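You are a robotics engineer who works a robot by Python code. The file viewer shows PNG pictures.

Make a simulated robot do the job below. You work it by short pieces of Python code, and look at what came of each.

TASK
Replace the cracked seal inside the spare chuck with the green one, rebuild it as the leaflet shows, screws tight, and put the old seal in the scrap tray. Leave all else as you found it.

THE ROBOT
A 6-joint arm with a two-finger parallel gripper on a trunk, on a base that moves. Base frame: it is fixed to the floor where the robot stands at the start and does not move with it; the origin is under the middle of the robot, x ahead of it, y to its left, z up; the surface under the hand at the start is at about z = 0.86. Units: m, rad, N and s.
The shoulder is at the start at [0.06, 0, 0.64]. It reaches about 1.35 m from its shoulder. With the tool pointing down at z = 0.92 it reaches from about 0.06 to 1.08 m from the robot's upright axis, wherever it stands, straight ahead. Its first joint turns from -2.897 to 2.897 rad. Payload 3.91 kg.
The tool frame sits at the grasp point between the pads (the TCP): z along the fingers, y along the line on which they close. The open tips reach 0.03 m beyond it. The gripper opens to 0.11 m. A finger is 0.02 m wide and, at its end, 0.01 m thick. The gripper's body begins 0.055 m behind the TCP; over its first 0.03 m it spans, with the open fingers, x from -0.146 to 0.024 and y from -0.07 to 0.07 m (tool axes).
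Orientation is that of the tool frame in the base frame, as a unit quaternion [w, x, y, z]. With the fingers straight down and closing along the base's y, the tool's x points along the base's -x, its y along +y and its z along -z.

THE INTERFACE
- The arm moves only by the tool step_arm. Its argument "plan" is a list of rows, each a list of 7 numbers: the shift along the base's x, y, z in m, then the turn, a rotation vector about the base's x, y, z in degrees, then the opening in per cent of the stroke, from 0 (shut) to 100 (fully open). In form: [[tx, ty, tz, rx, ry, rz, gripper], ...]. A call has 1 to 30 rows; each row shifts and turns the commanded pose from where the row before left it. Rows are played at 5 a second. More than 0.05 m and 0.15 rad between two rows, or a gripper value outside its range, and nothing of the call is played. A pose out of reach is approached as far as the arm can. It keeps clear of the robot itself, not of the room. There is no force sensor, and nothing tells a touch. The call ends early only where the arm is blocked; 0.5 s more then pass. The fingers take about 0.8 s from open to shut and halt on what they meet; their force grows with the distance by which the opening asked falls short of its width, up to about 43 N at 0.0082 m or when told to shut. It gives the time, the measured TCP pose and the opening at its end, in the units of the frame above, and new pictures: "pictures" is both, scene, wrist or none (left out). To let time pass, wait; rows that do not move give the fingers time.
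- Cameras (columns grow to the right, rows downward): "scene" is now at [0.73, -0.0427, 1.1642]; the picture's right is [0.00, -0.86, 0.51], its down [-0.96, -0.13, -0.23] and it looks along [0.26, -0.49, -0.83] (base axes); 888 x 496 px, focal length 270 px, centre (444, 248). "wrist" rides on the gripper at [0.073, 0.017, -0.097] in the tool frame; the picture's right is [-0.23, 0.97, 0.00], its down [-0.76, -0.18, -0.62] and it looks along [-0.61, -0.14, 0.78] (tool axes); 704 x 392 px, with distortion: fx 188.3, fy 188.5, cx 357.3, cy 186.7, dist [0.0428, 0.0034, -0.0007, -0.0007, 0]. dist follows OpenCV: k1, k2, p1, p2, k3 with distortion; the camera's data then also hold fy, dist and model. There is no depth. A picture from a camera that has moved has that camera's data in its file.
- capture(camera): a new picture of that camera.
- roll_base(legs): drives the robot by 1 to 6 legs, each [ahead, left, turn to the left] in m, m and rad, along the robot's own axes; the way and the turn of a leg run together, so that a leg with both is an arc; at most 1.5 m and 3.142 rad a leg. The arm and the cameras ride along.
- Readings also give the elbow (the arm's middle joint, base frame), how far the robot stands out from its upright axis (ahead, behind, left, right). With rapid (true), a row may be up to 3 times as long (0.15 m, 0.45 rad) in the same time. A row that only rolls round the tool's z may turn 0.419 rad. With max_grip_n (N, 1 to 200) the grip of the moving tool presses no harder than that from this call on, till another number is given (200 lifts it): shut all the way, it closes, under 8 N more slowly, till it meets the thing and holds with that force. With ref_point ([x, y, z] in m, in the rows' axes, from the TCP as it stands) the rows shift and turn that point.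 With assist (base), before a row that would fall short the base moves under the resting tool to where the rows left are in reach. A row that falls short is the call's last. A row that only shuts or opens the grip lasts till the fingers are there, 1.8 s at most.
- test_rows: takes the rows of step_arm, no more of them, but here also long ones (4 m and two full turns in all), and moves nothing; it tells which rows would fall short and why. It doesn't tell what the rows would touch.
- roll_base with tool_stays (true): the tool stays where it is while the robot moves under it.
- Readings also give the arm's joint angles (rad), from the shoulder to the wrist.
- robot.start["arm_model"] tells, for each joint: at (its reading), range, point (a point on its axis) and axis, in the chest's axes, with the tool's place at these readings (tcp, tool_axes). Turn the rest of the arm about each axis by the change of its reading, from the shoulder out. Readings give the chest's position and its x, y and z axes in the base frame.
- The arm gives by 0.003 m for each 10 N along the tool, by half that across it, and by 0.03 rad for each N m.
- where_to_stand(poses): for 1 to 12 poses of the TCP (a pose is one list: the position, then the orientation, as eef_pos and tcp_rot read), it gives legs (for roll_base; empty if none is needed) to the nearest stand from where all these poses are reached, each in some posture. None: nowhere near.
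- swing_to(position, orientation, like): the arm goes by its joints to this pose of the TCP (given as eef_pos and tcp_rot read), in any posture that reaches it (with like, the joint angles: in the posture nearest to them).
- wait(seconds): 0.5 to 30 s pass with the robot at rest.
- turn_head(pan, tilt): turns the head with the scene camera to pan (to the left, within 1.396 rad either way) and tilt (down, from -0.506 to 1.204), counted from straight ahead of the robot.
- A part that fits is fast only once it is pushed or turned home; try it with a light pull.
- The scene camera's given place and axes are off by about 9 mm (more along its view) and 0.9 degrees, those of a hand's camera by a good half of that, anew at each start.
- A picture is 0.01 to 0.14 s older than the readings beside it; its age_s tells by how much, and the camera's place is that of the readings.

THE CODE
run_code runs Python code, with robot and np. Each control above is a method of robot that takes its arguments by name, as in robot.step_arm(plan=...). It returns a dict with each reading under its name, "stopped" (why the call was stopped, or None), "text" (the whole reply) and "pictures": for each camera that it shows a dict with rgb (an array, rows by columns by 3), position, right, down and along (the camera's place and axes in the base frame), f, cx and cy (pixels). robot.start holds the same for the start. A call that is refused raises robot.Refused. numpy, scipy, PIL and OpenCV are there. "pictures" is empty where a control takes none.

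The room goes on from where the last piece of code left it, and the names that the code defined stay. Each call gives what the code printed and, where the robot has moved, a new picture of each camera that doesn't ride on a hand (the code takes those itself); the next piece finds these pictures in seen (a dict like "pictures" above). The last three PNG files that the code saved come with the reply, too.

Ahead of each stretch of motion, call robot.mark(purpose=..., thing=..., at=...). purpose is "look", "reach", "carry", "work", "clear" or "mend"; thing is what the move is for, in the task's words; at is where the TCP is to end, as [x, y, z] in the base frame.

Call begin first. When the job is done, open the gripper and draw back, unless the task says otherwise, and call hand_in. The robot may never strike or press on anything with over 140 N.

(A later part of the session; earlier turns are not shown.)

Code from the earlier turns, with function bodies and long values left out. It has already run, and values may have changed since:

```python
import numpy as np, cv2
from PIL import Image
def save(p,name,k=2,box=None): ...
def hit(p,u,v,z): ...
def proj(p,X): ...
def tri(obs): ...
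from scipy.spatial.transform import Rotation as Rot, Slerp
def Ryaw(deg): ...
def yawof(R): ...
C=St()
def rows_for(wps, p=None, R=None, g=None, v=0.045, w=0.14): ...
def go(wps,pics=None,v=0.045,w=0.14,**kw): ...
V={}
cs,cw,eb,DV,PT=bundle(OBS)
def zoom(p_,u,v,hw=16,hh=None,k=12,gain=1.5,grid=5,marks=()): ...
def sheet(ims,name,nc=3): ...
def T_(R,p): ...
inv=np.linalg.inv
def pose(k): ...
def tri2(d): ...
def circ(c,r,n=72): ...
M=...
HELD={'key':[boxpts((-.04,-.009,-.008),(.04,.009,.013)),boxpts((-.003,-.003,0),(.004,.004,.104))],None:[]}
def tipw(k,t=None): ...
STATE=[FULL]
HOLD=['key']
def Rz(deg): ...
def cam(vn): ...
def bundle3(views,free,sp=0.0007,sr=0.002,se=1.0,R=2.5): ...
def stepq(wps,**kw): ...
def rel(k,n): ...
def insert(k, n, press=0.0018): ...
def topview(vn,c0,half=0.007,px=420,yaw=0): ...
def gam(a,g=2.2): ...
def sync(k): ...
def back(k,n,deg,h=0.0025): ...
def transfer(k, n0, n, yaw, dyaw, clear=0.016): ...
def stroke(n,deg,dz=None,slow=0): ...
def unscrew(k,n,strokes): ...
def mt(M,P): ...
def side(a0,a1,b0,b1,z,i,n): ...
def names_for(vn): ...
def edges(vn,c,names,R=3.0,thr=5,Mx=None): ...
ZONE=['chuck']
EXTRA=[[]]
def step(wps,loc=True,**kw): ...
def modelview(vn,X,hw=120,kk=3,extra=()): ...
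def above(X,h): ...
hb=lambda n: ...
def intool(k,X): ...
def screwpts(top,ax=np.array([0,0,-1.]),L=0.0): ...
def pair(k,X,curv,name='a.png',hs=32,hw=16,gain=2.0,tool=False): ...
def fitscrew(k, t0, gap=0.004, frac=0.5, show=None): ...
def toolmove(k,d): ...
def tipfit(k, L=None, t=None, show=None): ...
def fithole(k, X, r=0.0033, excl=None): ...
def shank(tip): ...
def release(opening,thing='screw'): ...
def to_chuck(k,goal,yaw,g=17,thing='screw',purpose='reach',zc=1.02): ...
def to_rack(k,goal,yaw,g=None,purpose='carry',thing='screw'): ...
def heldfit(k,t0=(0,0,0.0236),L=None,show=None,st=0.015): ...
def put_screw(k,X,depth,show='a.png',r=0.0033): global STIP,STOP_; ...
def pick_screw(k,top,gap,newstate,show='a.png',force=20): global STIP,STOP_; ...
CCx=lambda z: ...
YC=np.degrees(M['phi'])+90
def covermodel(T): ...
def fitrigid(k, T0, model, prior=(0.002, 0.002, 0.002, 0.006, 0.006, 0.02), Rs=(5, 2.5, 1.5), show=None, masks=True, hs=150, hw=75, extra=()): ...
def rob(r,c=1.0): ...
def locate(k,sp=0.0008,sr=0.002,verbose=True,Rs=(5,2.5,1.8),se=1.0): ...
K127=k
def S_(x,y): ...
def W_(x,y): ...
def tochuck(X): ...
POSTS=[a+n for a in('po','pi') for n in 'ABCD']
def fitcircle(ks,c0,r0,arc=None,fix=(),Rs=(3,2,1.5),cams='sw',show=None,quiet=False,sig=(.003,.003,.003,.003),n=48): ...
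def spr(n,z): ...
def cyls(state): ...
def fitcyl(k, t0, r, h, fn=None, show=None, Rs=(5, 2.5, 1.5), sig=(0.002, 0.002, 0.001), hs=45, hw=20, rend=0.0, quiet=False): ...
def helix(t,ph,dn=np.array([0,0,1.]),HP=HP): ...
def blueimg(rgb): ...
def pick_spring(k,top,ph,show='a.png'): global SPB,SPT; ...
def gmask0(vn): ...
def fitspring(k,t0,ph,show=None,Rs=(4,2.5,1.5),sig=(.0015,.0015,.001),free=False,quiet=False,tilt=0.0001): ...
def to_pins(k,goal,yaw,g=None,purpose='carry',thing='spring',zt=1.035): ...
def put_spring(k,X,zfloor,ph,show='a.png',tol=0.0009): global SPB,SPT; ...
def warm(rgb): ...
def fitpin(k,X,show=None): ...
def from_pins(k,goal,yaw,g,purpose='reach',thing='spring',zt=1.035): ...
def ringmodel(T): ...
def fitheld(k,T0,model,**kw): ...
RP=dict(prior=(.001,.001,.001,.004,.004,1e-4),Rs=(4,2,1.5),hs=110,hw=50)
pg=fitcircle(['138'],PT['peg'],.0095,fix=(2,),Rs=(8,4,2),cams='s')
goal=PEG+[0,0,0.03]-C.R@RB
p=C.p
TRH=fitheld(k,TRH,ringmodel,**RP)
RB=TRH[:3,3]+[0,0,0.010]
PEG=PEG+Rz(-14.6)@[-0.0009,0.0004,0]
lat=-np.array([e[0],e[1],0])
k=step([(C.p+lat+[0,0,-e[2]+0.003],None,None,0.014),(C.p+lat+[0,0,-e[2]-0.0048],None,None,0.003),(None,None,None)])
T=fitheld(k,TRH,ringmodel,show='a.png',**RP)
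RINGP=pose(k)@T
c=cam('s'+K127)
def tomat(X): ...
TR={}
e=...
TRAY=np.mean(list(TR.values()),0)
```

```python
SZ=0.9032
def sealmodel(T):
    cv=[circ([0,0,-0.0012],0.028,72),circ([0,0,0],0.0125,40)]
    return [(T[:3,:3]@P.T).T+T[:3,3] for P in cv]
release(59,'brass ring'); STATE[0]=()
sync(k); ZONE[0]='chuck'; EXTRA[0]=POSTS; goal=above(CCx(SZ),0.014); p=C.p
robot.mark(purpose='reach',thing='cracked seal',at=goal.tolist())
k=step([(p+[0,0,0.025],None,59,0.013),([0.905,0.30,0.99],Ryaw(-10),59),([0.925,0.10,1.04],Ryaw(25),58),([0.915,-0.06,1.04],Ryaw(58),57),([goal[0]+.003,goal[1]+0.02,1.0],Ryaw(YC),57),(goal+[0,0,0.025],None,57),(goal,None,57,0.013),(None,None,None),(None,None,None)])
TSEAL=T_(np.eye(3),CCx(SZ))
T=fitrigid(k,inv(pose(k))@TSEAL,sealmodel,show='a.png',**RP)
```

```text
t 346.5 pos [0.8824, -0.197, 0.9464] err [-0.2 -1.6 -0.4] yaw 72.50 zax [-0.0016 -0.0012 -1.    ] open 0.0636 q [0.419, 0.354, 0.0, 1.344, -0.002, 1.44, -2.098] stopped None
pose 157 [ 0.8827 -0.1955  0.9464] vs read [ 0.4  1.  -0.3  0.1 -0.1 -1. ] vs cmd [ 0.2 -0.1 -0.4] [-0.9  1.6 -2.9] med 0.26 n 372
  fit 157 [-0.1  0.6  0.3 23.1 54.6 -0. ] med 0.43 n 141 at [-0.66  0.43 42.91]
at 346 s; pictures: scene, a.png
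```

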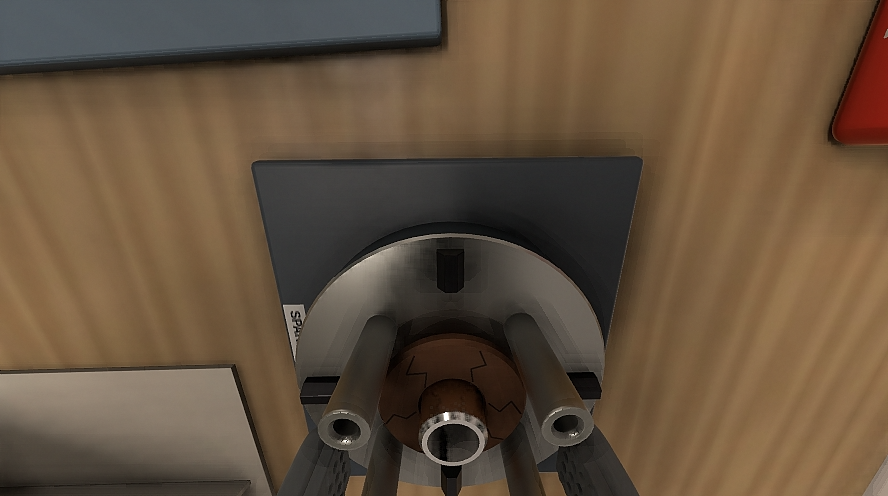

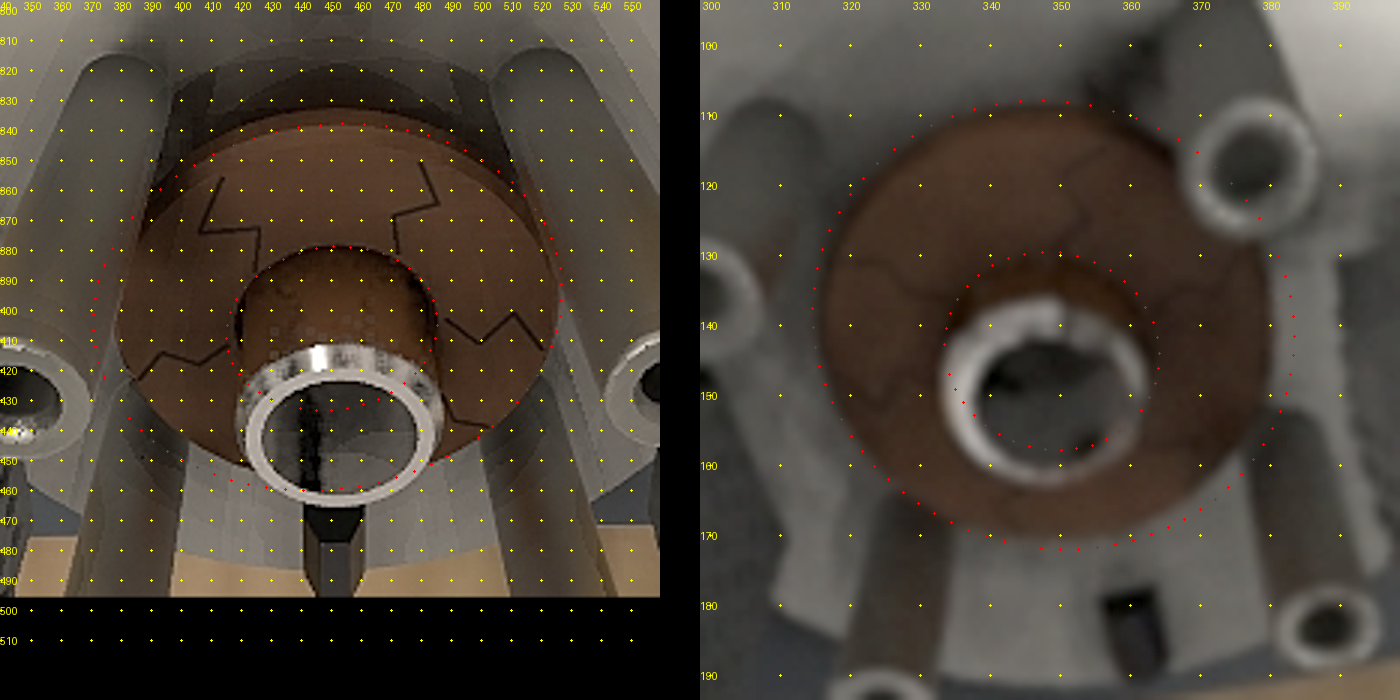

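```python
sf=fitcircle([k],CCx(0.9025),.0265,Rs=(3,2,1.5)); hubT=fitcircle([k],CCx(0.9155),.0095)
def sealmodel(T):
    cv=[circ([0,0,-0.0012],0.0267,72)]
    return [(T[:3,:3]@P.T).T+T[:3,3] for P in cv]
HELD['seal']=[np.vstack([circ([0,0,0.022],.028,16),circ([0,0,0.031],.028,16)])]
SC_=np.array([sf[0],sf[1],0.9032]); t=intool(k,SC_); print(np.round(t*1000,2)); sync(k)
k=step([(toolmove(k,t-[0,0,0.0230]),None,55.5,0.007),(None,None,None)]); t=intool(k,SC_); print(np.round(t*1000,2))
assert abs(t[2]-0.023)<0.0013 and abs(t[1])<0.0018
go([(None,None,0)],max_grip_n=15); HOLD[0]='seal'
robot.mark(purpose='carry',thing='cracked seal',at=(C.p+[0,0,0.045]).tolist())
k=step([(C.p+[0,0,0.020],None,None,0.004),(C.p+[0,0,0.045],None,None,0.0125)]); KHUB=k
save(V['s'+k],'a.png',4,(300,200,600,496))
```

```text
circle [ 2.000e-01 -8.000e-01  9.016e+02] [ 0.8825 -0.1962  0.9016] r 26.29 med 0.30 n 71
  circle [0.000e+00 5.000e-01 9.163e+02] [ 0.8827 -0.195   0.9163] r 9.73 med 0.17 n 84
[ 0.7  -0.05 43.2 ]
t 347.4 pos [0.8817, -0.197, 0.9264] err [-0.8 -0.8  0.2] yaw 72.50 zax [-2.8e-03  4.0e-04 -1.0e+00] open 0.0618 q [0.421, 0.358, 0.0, 1.375, -0.002, 1.405, -2.1] stopped None
pose 158 [ 0.8819 -0.1964  0.9261] vs read [ 0.4  0.3  0.2 -0.5 -0.9 -1.1] vs cmd [-0.6 -0.1 -0.1] [ 0.4  2.  -3.3] med 0.25 n 228
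[-0.3  -0.58 22.91]
t 348.6 pos [0.8817, -0.1967, 0.9267] err [-0.8 -0.5  0.5] yaw 72.59 zax [-0.0037 -0.0052 -1.    ] open 0.0535 q [0.421, 0.358, 0.0, 1.377, -0.005, 1.403, -2.098] stopped None
t 350.5 pos [0.8819, -0.1964, 0.9703] err [-0.6 -0.2 -0.9] yaw 72.59 zax [-0.0037 -0.0052 -1.    ] open 0.0535 q [0.421, 0.354, 0.0, 1.304, -0.005, 1.482, -2.098] stopped None
pose 159 [ 0.8818 -0.1961  0.9696] vs read [ 0.1  0.5 -0.5  0.3 -1.1 -0.4] vs cmd [-0.7  0.1 -1.6] [-4.1  3.8 -1.9] med 0.26 n 355
at 350 s; pictures: scene, a.png
```

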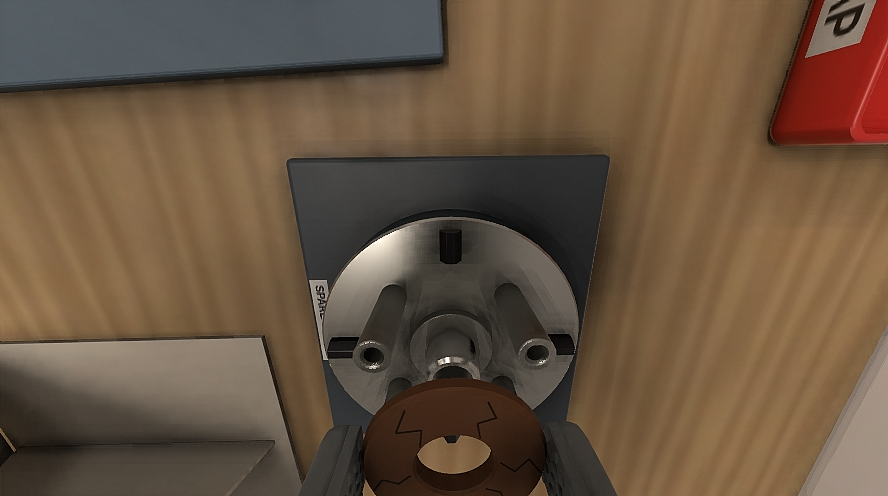

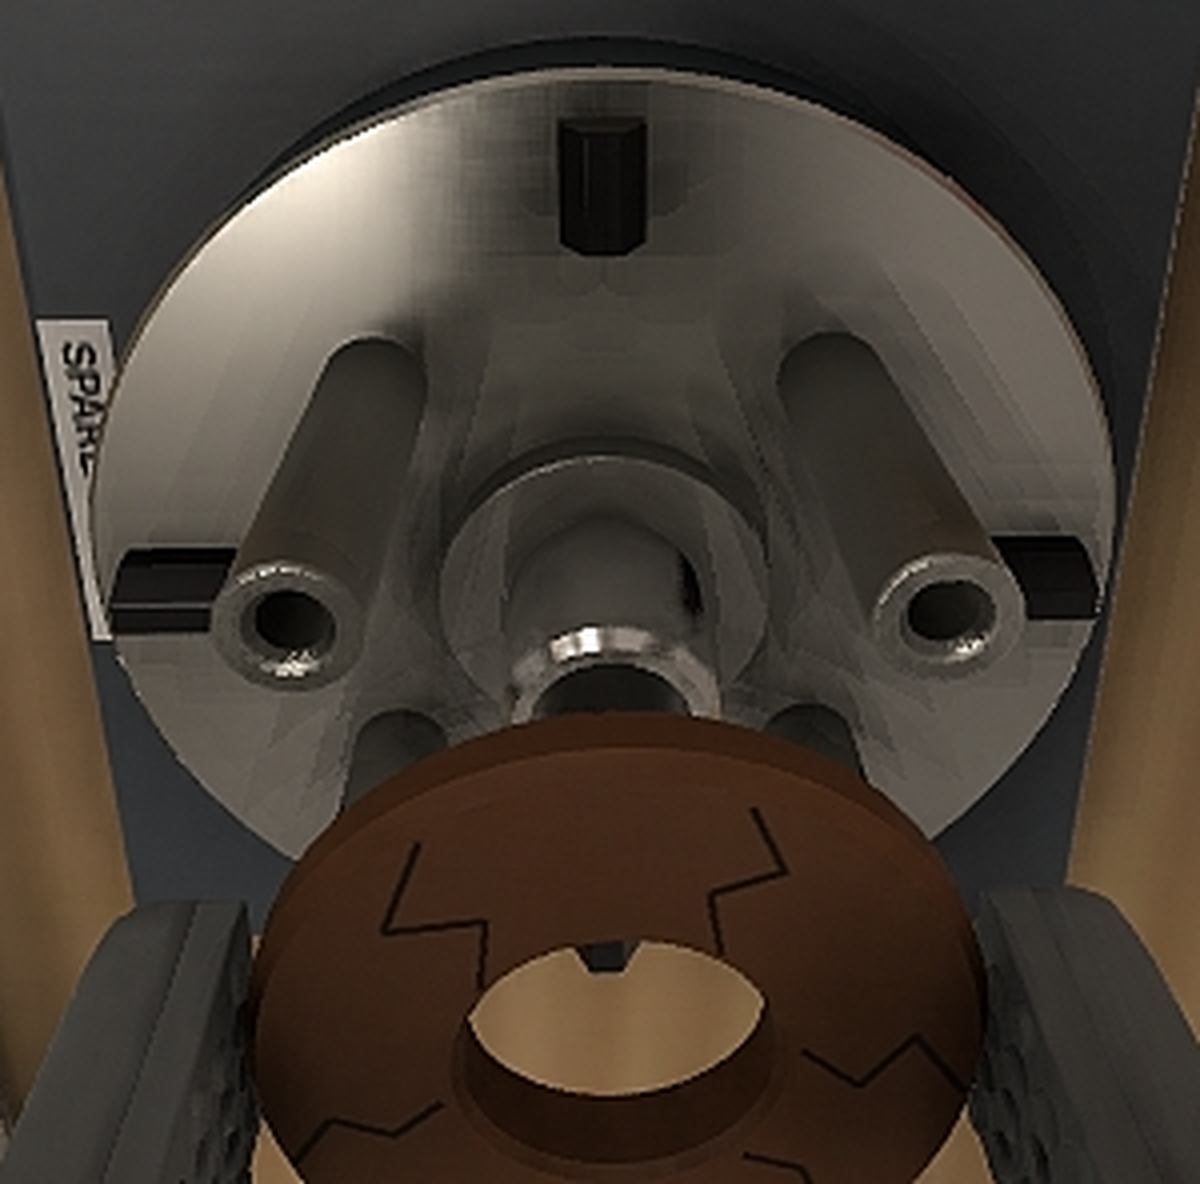

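```python
def frommat(a,b,z): return mt(M,[a,b,z])
Bv=Rz(np.degrees(M['mphi']))@[0,1,0]; Av=Rz(np.degrees(M['mphi']))@[1,0,0]
RT=Rot.from_rotvec(-np.radians(10)*Bv).as_matrix()@Ryaw(119); SB=np.array([0,0,0.0285]); sync(k)
goal=frommat(0.408,-0.087,0.935)-RT@SB
wps=[(C.p+[0.03,0.012,0.015],Ryaw(80),None),(goal+[-0.04,-0.012,0.02],RT,None),(goal,None,None),(None,None,None)]
print(robot.test_rows(plan=rows_for(wps+[(goal-[0,0,.07],None,None)])[0])['text'])
robot.mark(purpose='carry',thing='cracked seal',at=(goal-[0,0,.06]).tolist())
k=step(wps,loc=False); print(C.last['stands out'],C.last['robot x, y, heading'])
save(V['s'+k],'a.png',2); save(V['w'+k],'b.png',2)
```

```text
every row is in reach
t 353.0 pos [1.0944, -0.107, 0.9632] err [ 0.4 -0.2  0.1] yaw 118.34 zax [ 0.1691 -0.0468 -0.9845] open 0.0535 q [0.192, 0.485, 0.0, 1.117, 0.061, 1.368, -2.686] stopped None
[1.002, 0.304, 0.305, 0.305] [0.2857, 0.4242, -0.412]
at 353 s; pictures: scene, a.png, b.png
```

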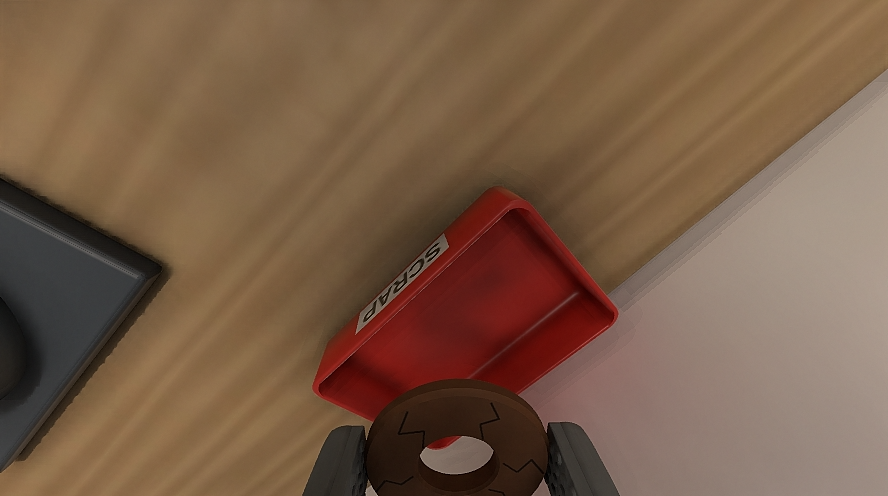

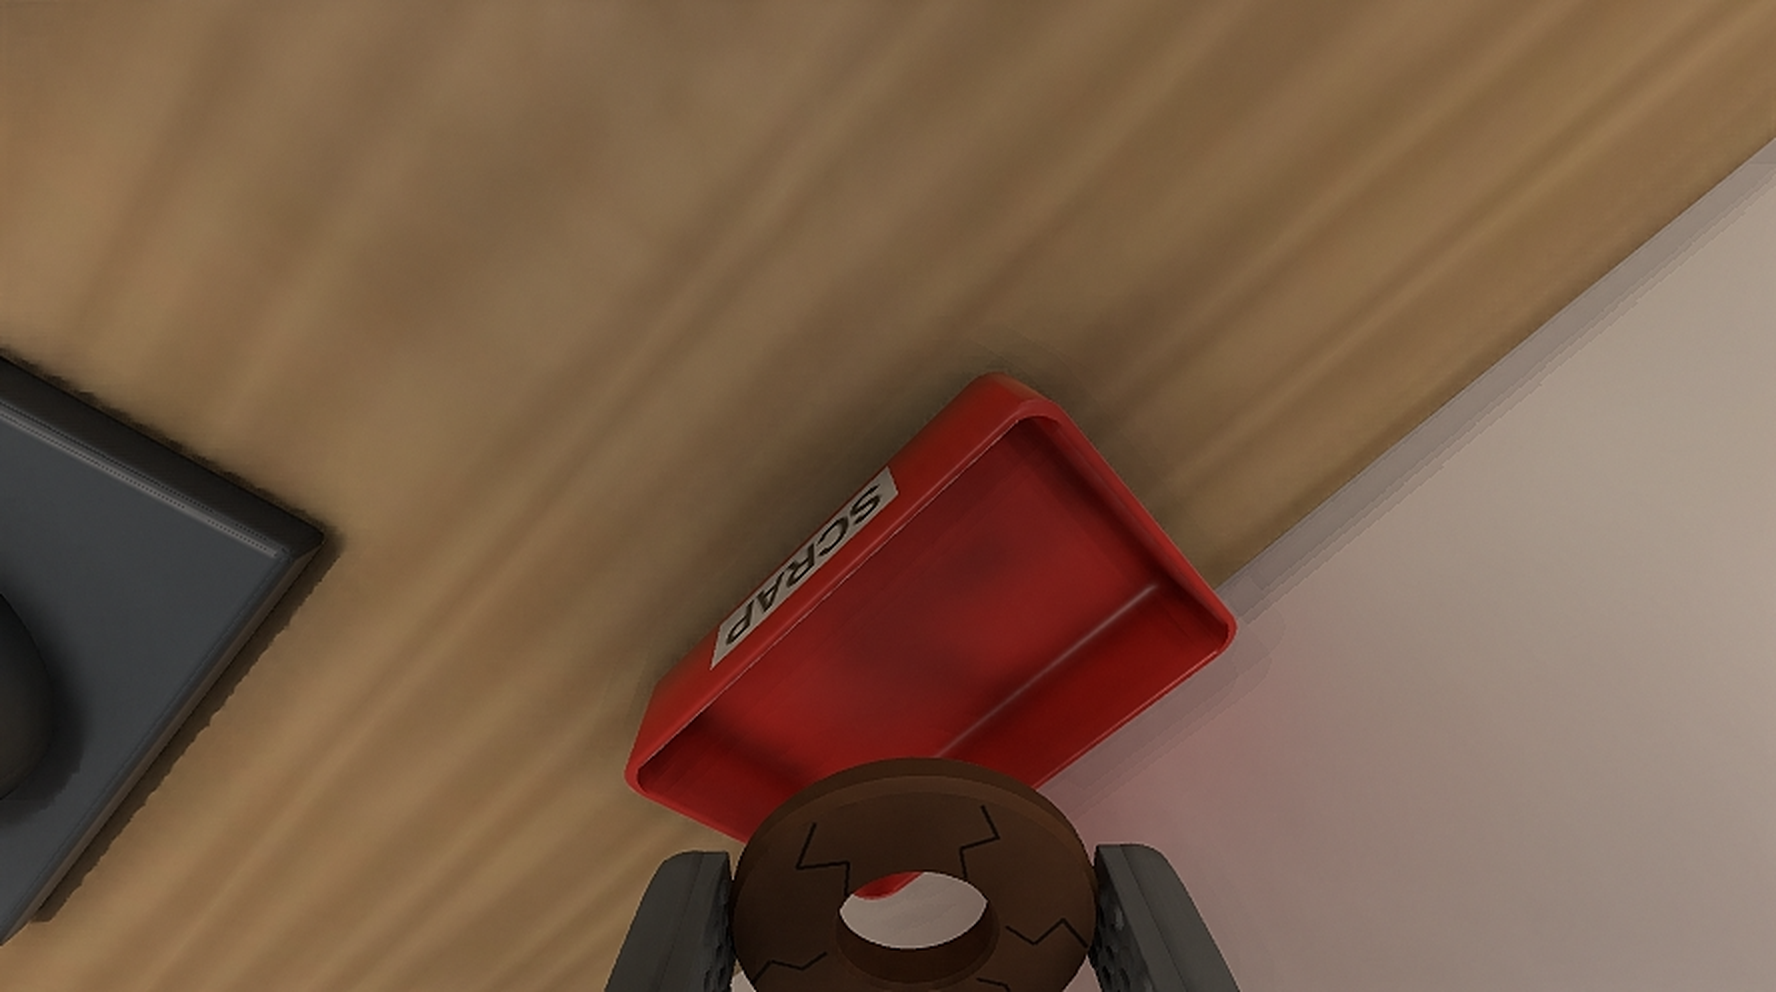

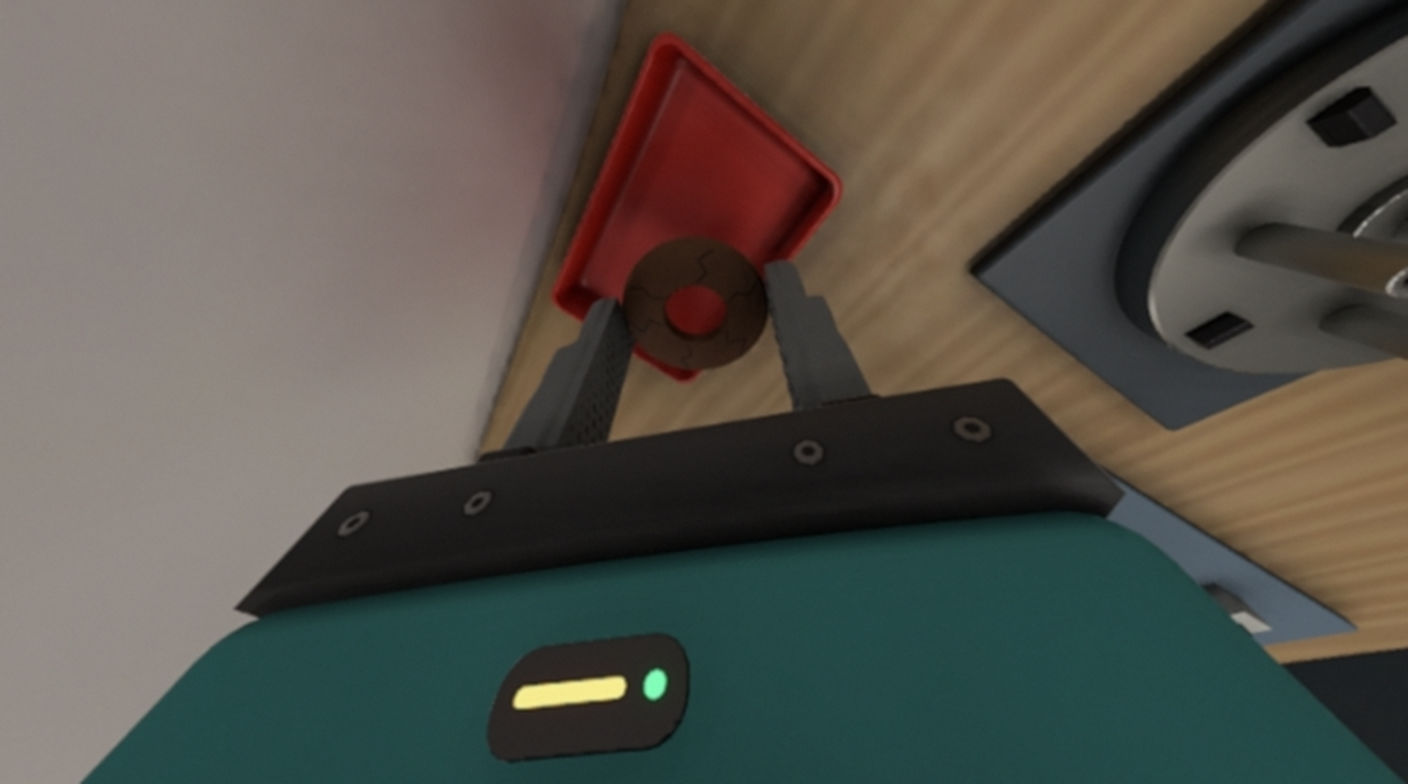

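```python
import inspect
print(C.p,C.g,yawof(C.R))
```

```text
[ 1.09396798 -0.10680331  0.96306702] 0.0 118.56215118923905
at 353 s; pictures: none, as the robot has not moved
```

```python
def rect(a0,a1,b0,b1,z,n=20):
    P=[]
    for (p,q) in [((a0,b0),(a1,b0)),((a1,b0),(a1,b1)),((a1,b1),(a0,b1)),((a0,b1),(a0,b0))]:
        for t in np.linspace(0,1,n): P.append(frommat(p[0]+(q[0]-p[0])*t,p[1]+(q[1]-p[1])*t,z))
    return np.array(P)
rim=rect(0.373,0.464,-0.149,-0.025,0.895); fl=rect(0.376,0.461,-0.146,-0.028,0.863)
ims=[]
c=cam('s160'); a=zoom(V['s160'],444,248,300,240,2,1.5,50,[proj(c,rim),proj(c,fl)]); a.save('a.png')
c=cam('w160'); a=zoom(V['w160'],352,150,160,150,3,1.5,20,[proj(c,rim),proj(c,fl)]); a.save('b.png')
print(RT, SB)
```

```text
[[ 0.47467307 -0.86396992  0.16805194]
 [-0.87198206 -0.48758082 -0.0437291 ]
 [ 0.11971953 -0.12578125 -0.98480775]] [0.     0.     0.0285]
at 353 s; pictures: a.png, b.png
```

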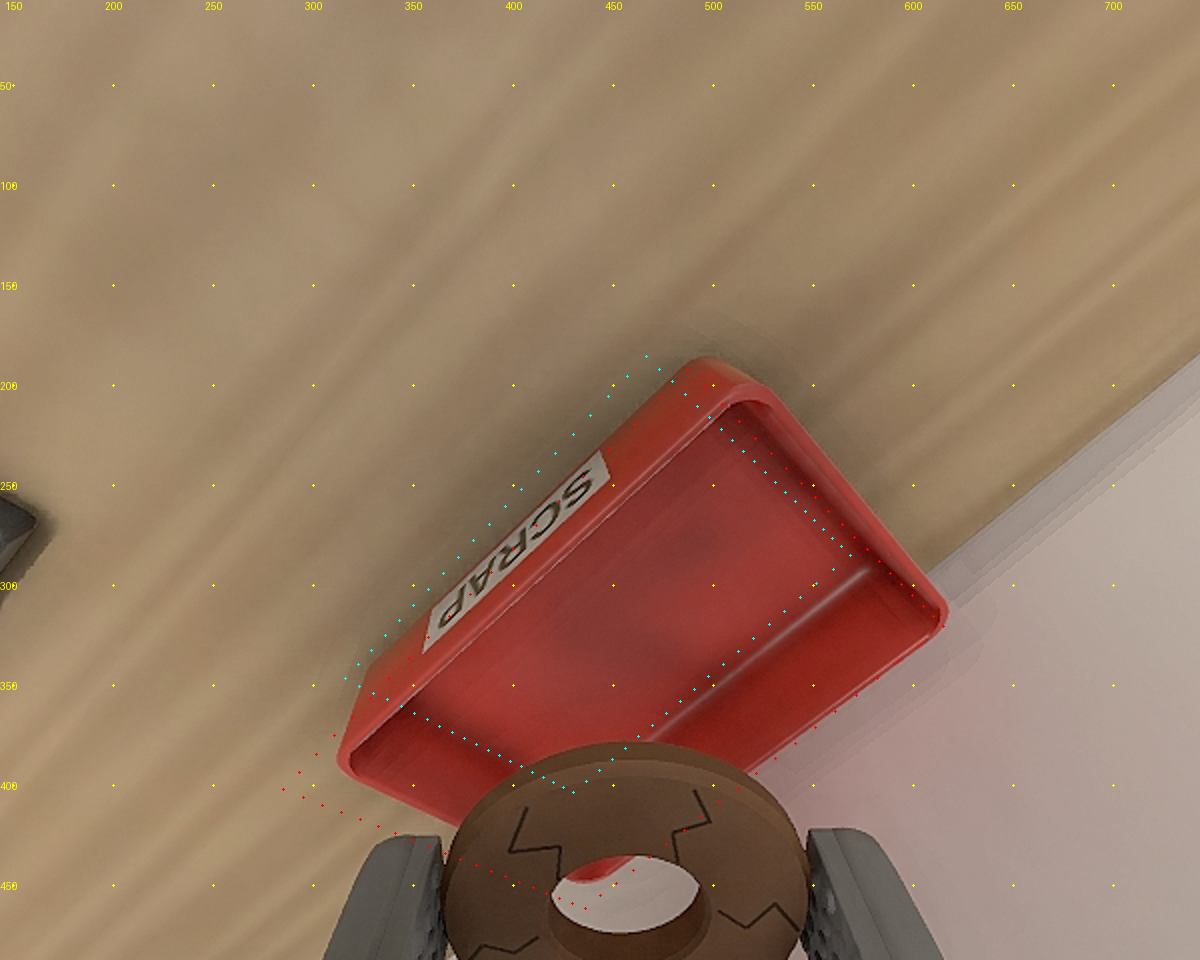

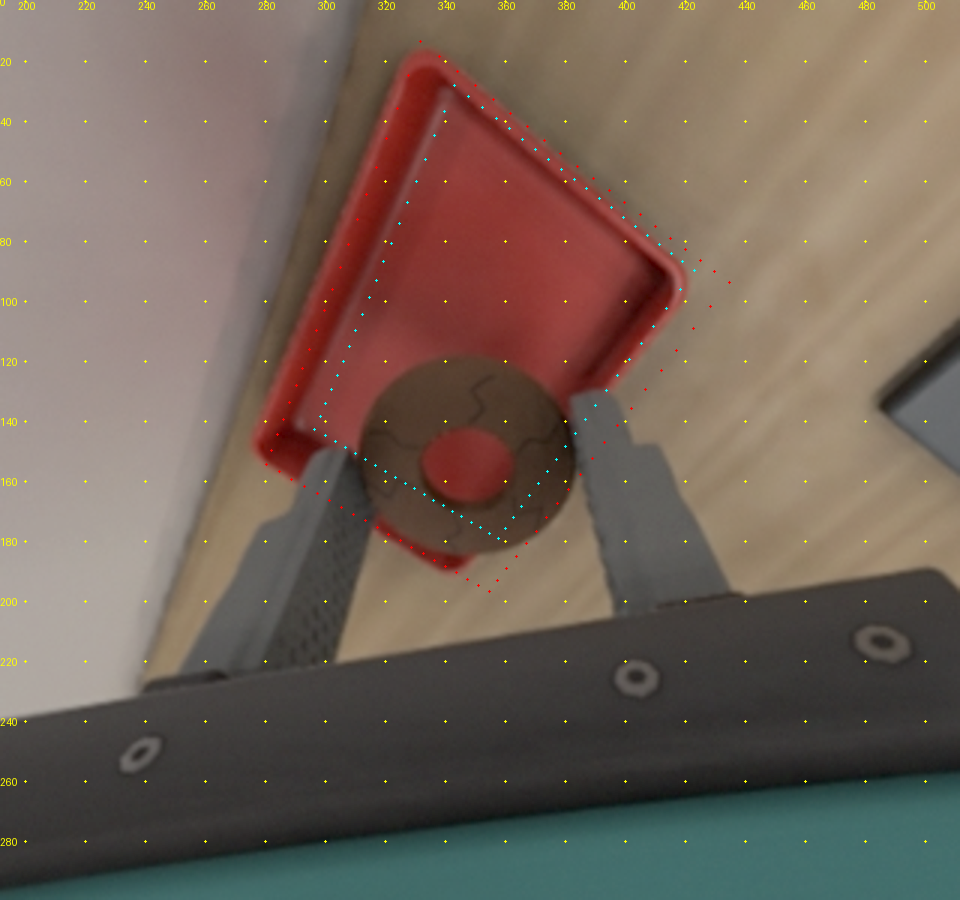

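```python
from scipy.optimize import least_squares
obs=[('s160',511.5,209,'a0',0.003),('s160',320,390.5,'a0',0.003),('s160',531.5,204,'b1',0),('s160',616.5,308,'b1',0),('s160',614,324,'a1',0),('s160',524,393,'a1',0),('s160',319,397,'b0',0),('s160',371.5,420.5,'b0',0),
('w160',327,20,'a1',0),('w160',277,145,'a1',0),('w160',338.7,17.3,'b0',0),('w160',418.7,87.3,'b0',0),('w160',420.3,100,'a0',0),('w160',395.3,130.7,'a0',0),('w160',348.7,188.3,'a0',0),('w160',278,152.3,'b1',0),('w160',338.7,190,'b1',0)]
def tm(X): return Rz(-np.degrees(M['mphi']))@(np.array(X)-[M['mx'],M['my'],0])
def res(x):
    ca,cb,ha,hb_,z,th=x; r=[]
    for vn,u,v,s,off in obs:
        X=tm(hit(cam(vn),u,v,z)); q=Rz(-th)@(X-[ca,cb,0])
        r.append({'a0':q[0]+ha-off,'a1':q[0]-ha,'b0':q[1]+hb_,'b1':q[1]-hb_}[s]*1000)
    return r
f=least_squares(res,[0.42,-0.087,0.04,0.06,0.895,0]); print(np.round(f.x,4),np.round(f.fun,1))
TRAY=f.x
# floor
print(tomat(tri2({'s160':(144+867/2,8+568/2),'w160':(192+297/3,428/3)})))
print(tomat(hit(cam('s160'),144+700/2,8+357/2,0.86)))
```

```text
[ 0.4257 -0.0832  0.0444  0.064   0.8898 -2.4769] [-0.   1.8  1.2  0.6 -0.1  1.5  0.5  1.  -0.6 -0.8 -0.9 -0.6 -0.8 -0.6
 -0.4 -1.2 -0.6]
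Traceback (most recent call last):
  File "code91", line 14, in <module>
    print(tomat(tri2({'s160':(144+867/2,8+568/2),'w160':(192+297/3,428/3)})))
          ~~~~~^^^^^^^^^^^^^^^^^^^^^^^^^^^^^^^^^^^^^^^^^^^^^^^^^^^^^^^^^^^^^
  File "code85", line 5, in tomat
    def tomat(X): return np.round(Rz(-np.degrees(M['mphi']))@(np.array(X)-[M['mx'],M['my'],0]),4)
                                                              ~~~~~~~~^^^
ValueError: setting an array element with a sequence. The requested array has an inhomogeneous shape after 1 dimensions. The detected shape was (2,) + inhomogeneous part.
at 353 s; pictures: none, as the robot has not moved
```

```python
print('mphi',np.degrees(M['mphi']))
for u,v in [(144+930/2,8+575/2),(144+1200/2,8+355/2)]: print('wall',tomat(hit(cam('s160'),u,v,0.86)))
for u,v in [(192+362/3,0),(192+145/3,680/3)]: print('wall w',tomat(hit(cam('w160'),u,v,0.86)))
print('floor corner',tomat(tri2({'s160':(144+867/2,8+568/2),'w160':(192+297/3,428/3)})[0]))
def chk(a,b,z,op=0.056):
    S=frommat(a,b,z); P=S-RT@SB
    for nm,pts in [('tip',[(x,s*(op/2+0.0095),0.0296) for x in(-0.009,0.009) for s in(-1,1)]),('step',[(x,s*(op/2+0.016),0.0106) for x in(-0.01,0.01) for s in(-1,1)]),('body',[(x,y,zz) for x in(-0.146,0.024) for y in(-0.07,0.07) for zz in (-0.055,)]),('cam',[(0.095,0.017+y,-0.097) for y in(-0.03,0.03)])]:
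        Q=np.array([tomat(P+RT@np.array(p)) for p in pts]); print(nm,Q.tolist())
    return P
P=chk(0.426,-0.083,0.872); print(P)
```

```text
mphi -14.585583352096597
wall [ 0.4918 -0.0155  0.86  ]
wall [0.4918 0.0748 0.86  ]
wall w [ 0.4905 -0.1477  0.86  ]
wall w [0.4912 0.1756 0.86  ]
floor corner [ 0.4653 -0.0271  0.8671]
tip [[0.4468, -0.0506, 0.8746], [0.3933, -0.1023, 0.8651], [0.4591, -0.0637, 0.8767], [0.4056, -0.1154, 0.8673]]
step [[0.4475, -0.0454, 0.894], [0.3847, -0.1061, 0.8829], [0.4611, -0.0599, 0.8964], [0.3983, -0.1206, 0.8853]]
body [[0.3623, 0.071, 0.9456], [0.2624, -0.0255, 0.9279], [0.4777, -0.0521, 0.9659], [0.3779, -0.1486, 0.9483]]
cam [[0.478, -0.1429, 1.0086], [0.4352, -0.1842, 1.0011]]
[ 1.11239519 -0.10746508  0.90006702]
at 353 s; pictures: none, as the robot has not moved
```

```python
P1=frommat(0.427,-0.083,0.912)-RT@SB; P2=frommat(0.427,-0.083,0.880)-RT@SB
robot.mark(purpose='carry',thing='old cracked seal',at=P2.tolist())
k=step([(P1,RT,None,0.02),(P2,RT,None,0.012)],loc=False)
print(P2, C.last['text'][:600])
sheet([Image.fromarray(V['s'+k]['rgb']),Image.fromarray(V['w'+k]['rgb']).resize((888,494))],'a.png',nc=1)
```

```text
t 354.4 pos [1.1142, -0.1069, 0.9083] err [0.8 0.8 0.2] yaw 118.49 zax [ 0.1701 -0.0448 -0.9844] open 0.0535 q [0.18, 0.518, 0.0, 1.164, 0.061, 1.286, -2.683] stopped None
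[ 1.11336297 -0.10771691  0.90806702] clock: 354.4
eef_pos: [1.1142, -0.1069, 0.9083]
tcp_rot: [-0.024, 0.858, -0.506, 0.085]
opening: 0.0535
joint angles: [0.18, 0.518, 0.0, 1.164, 0.061, 1.286, -2.683]
elbow: [0.618, 0.2116, 1.1296]
joints allow a turn about the tool's z of: [5.585, -0.175]
robot x, y, heading: [0.2857, 0.4242, -0.412]
stands out: [1.021, 0.304, 0.305, 0.305]
chest position: [0.3447, 0.3964, 0.64]
chest axes: [[0.916, -0.4011, -0.0054], [0.4011, 0.916, 0.0008], [0.0047, -0.0029, 1.0]]
head pan, tilt: [0.0, 0.3]
at 354 s; pictures: scene, a.png
```

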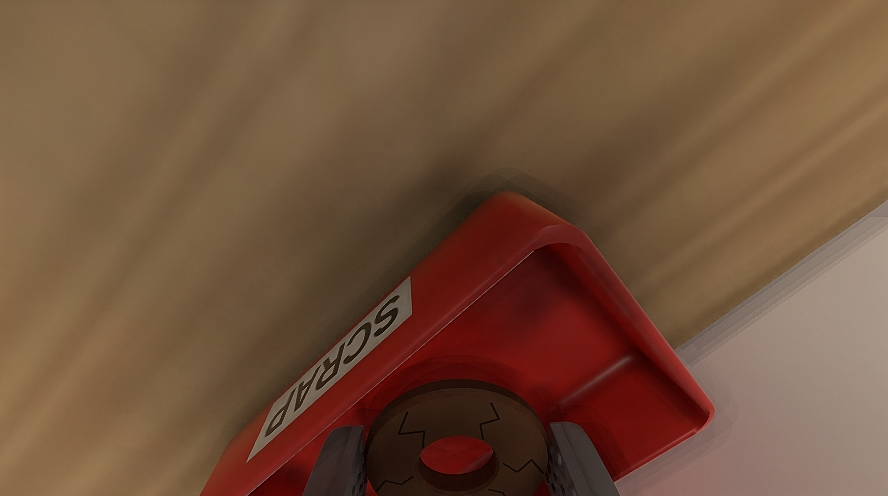

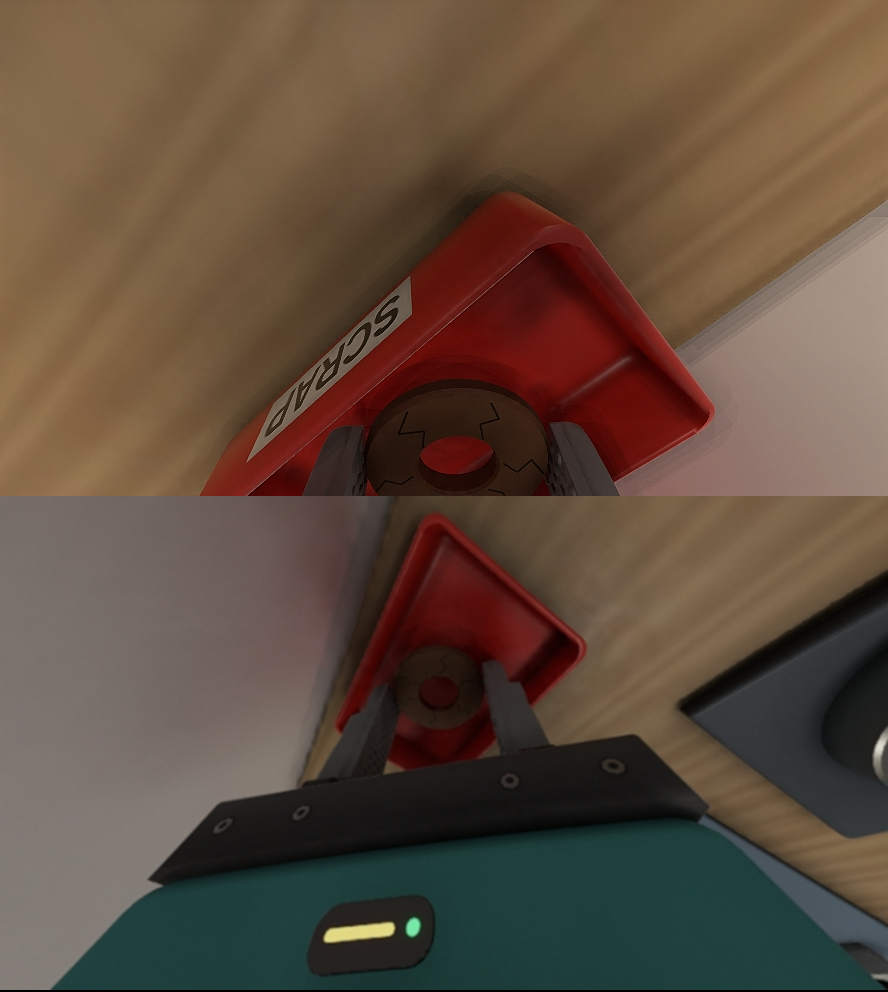

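```python
cands=[]
for vn in V:
    try:
        if not vn[1:].isdigit(): continue
        c=cam(vn); X=PT['speg']; 
        uv=proj(c,X); H,W=V[vn]['rgb'].shape[:2]
        o=np.array(V[vn]['position']); d=np.linalg.norm(o-X)
        if (X-o)@np.array(V[vn]['along'])>0 and 30<uv[0]<W-30 and 30<uv[1]<H-30: cands.append((round(d,3),vn,np.round(uv)))
    except Exception as e: pass
cands.sort(key=lambda x:x[0]); print(cands[:14])
ims=[zoom(V[vn],*uv,80,80,3,1.5,20) for d,vn,uv in cands[:9]]; sheet(ims,'a.png')
print(yawof(V['s'+cands[0][1][1:]]['R']))
```

```text
[(np.float64(0.259), 'w138', array([593., 184.])), (np.float64(0.264), 'w137', array([584., 179.])), (np.float64(0.266), 'w136', array([582., 173.])), (np.float64(0.278), 'w126', array([433., 215.])), (np.float64(0.282), 'w125', array([431., 211.])), (np.float64(0.291), 'w132', array([572., 221.])), (np.float64(0.295), 'w131', array([561., 212.])), (np.float64(0.343), 'w100', array([362., 285.])), (np.float64(0.352), 'w98', array([361., 273.])), (np.float64(0.352), 'w99', array([361., 275.])), (np.float64(0.387), 'w108', array([364., 297.])), (np.float64(0.392), 'w104', array([364., 286.])), (np.float64(0.392), 'w107', array([363., 288.])), (np.float64(0.393), 'w105', array([362., 288.]))]
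73.07427879634437
at 354 s; pictures: a.png
```

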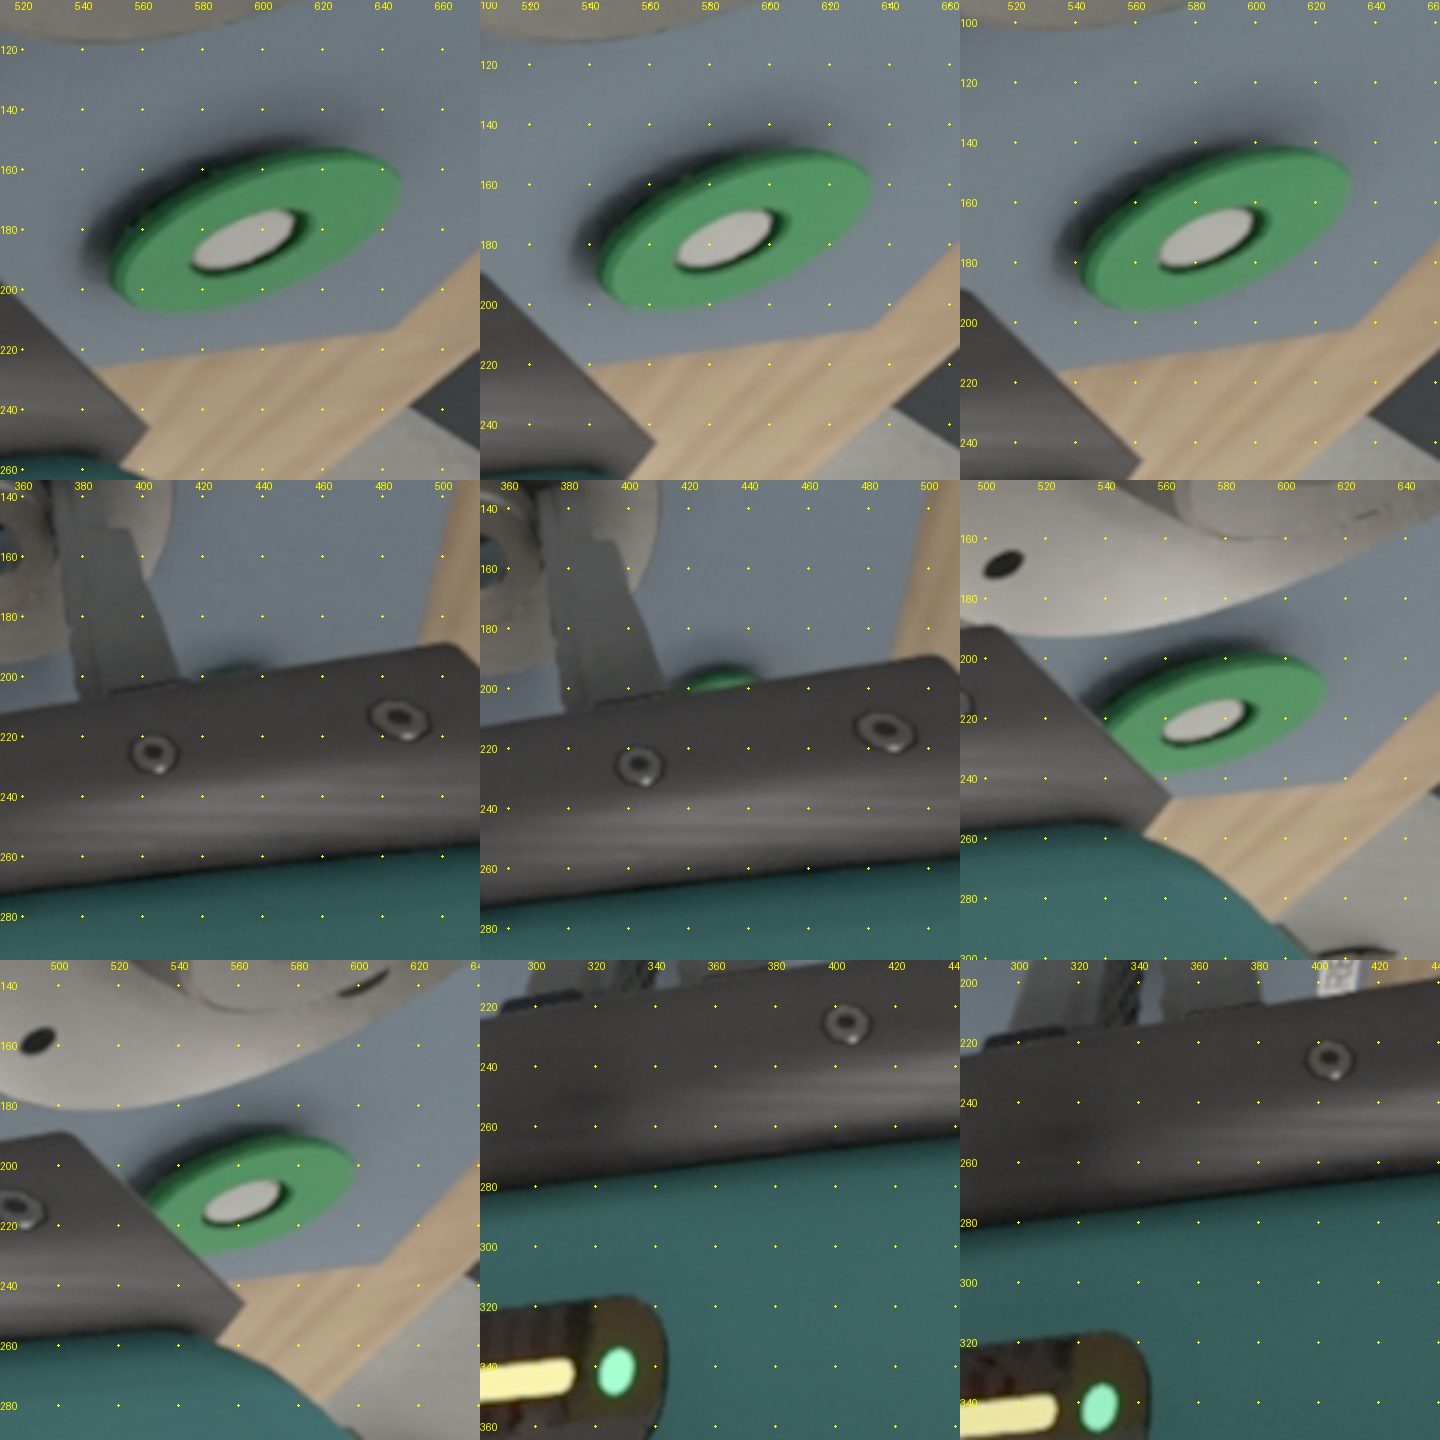

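```python
print([ (i,round(yawof(V['s%d'%i]['R']),1),V['s%d'%i]['held']) for i in range(152,161)])
release(53,'old cracked seal')
k=stepq([(None,None,None),(C.p+[-0.003,0.001,0.03],None,None,0.015),(C.p+[-0.008,0.003,0.06],None,None,0.03)],loc=False)
sheet([Image.fromarray(V['s'+k]['rgb']),Image.fromarray(V['w'+k]['rgb']).resize((888,494))],'b.png',nc=1)
print(C.last['opening'],C.last['stopped'])
```

```text
[(152, np.float64(-16.9), None), (153, np.float64(-17.2), None), (154, np.float64(-17.2), 'ring'), (155, np.float64(-17.2), 'ring'), (156, np.float64(-17.2), 'ring'), (157, np.float64(72.5), None), (158, np.float64(72.5), None), (159, np.float64(72.6), 'seal'), (160, np.float64(118.3), 'seal')]
0.0584 None
at 357 s; pictures: scene, b.png
```

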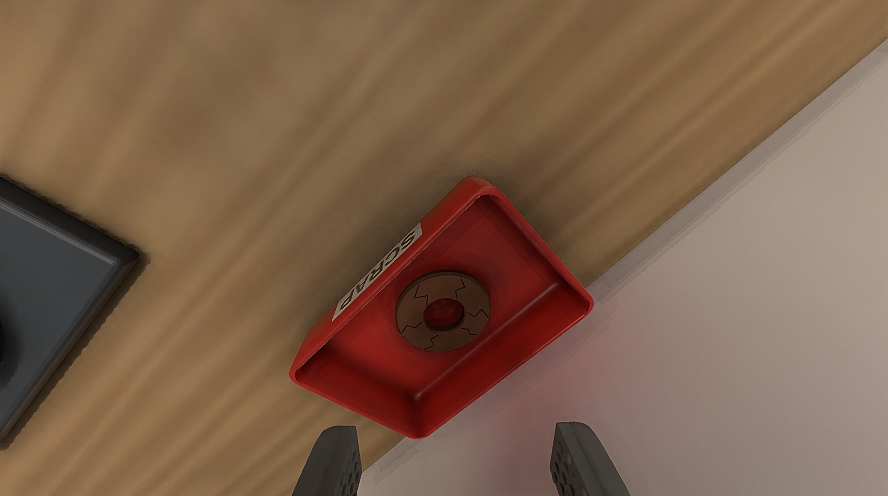

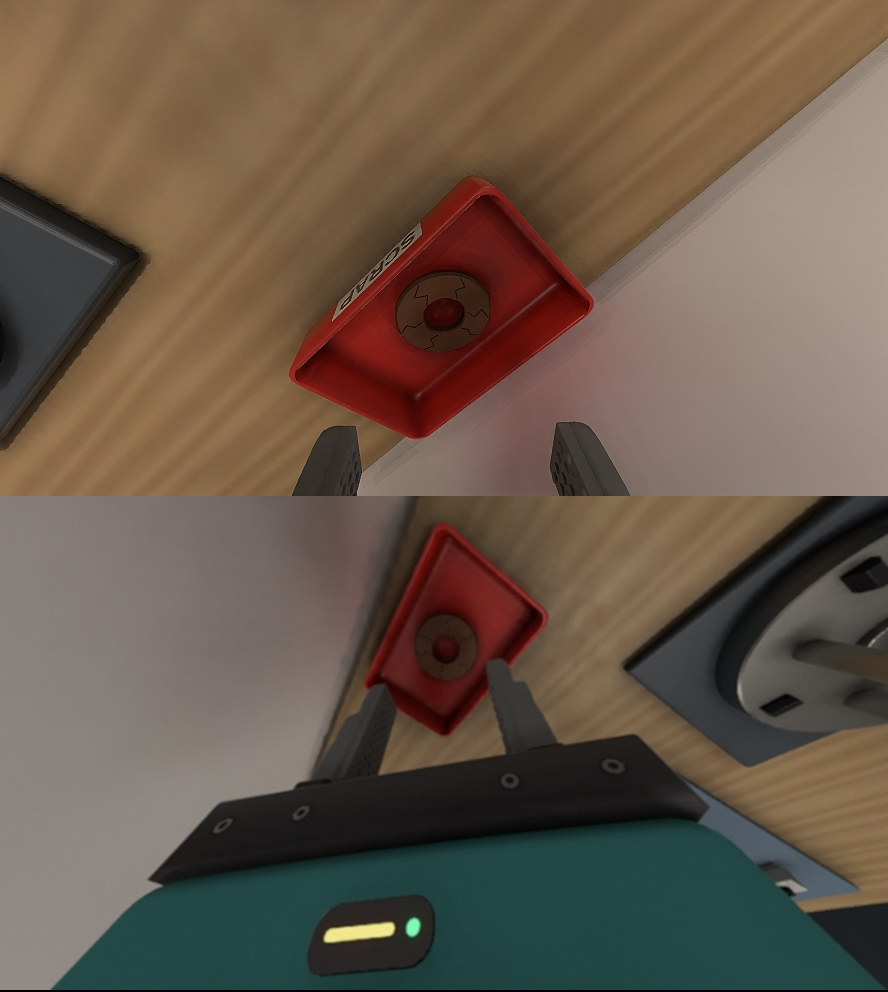

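```python
GS=np.array([0.8031,0.3777,0.880]); goal=above(GS,0.012)
ZONE[0]='mat'; EXTRA[0]=[]
robot.mark(purpose='reach',thing='green seal',at=[0.8031,0.3777,0.9035])
def slerpR(A,B,t): return Rot.from_rotvec(Rot.from_matrix(B@A.T).as_rotvec()*t).as_matrix()@A
RC=Ryaw(YC)
k=step([([1.05,-0.02,1.02],slerpR(RT,RC,0.25),57),([0.95,0.17,1.02],slerpR(RT,RC,0.7),57),([0.82,0.355,0.965],RC,57),(goal+[0,0,0.012],None,57),(goal,None,57),(None,None,None),(None,None,None)])
TG=np.eye(4); TG[:3,:3]=pose(k)[:3,:3].T@np.eye(3); TG[:3,3]=intool(k,GS)
TG=fitrigid(k,TG,sealmodel,prior=(.003,.003,.002,.004,.004,.0001),Rs=(6,3,1.5),show='a.png',hs=130,hw=60)
print(tipw(k,TG[:3,3]))
```

```text
t 361.0 pos [0.8036, 0.3767, 0.9217] err [ 0.5 -1.   0.1] yaw 72.75 zax [-8.0e-04 -5.6e-03 -1.0e+00] open 0.0624 q [-0.368, -0.213, 0.0, 2.053, -0.005, 1.299, -1.311] stopped None
pose 163 [0.8035 0.3761 0.9213] vs read [ 0.3 -0.2 -0.1  0.6 -0.2 -0.2] vs cmd [ 0.4 -1.6 -0.3] [-4.6 -0.3  0.9] med 0.22 n 46
  fit 163 [  0.3  -0.6   2.7 -65.2   4.5  -0. ] med 0.23 n 123 at [-1.08  0.47 38.59]
[0.80337378 0.37711423 0.88270176]
at 361 s; pictures: scene, a.png
```

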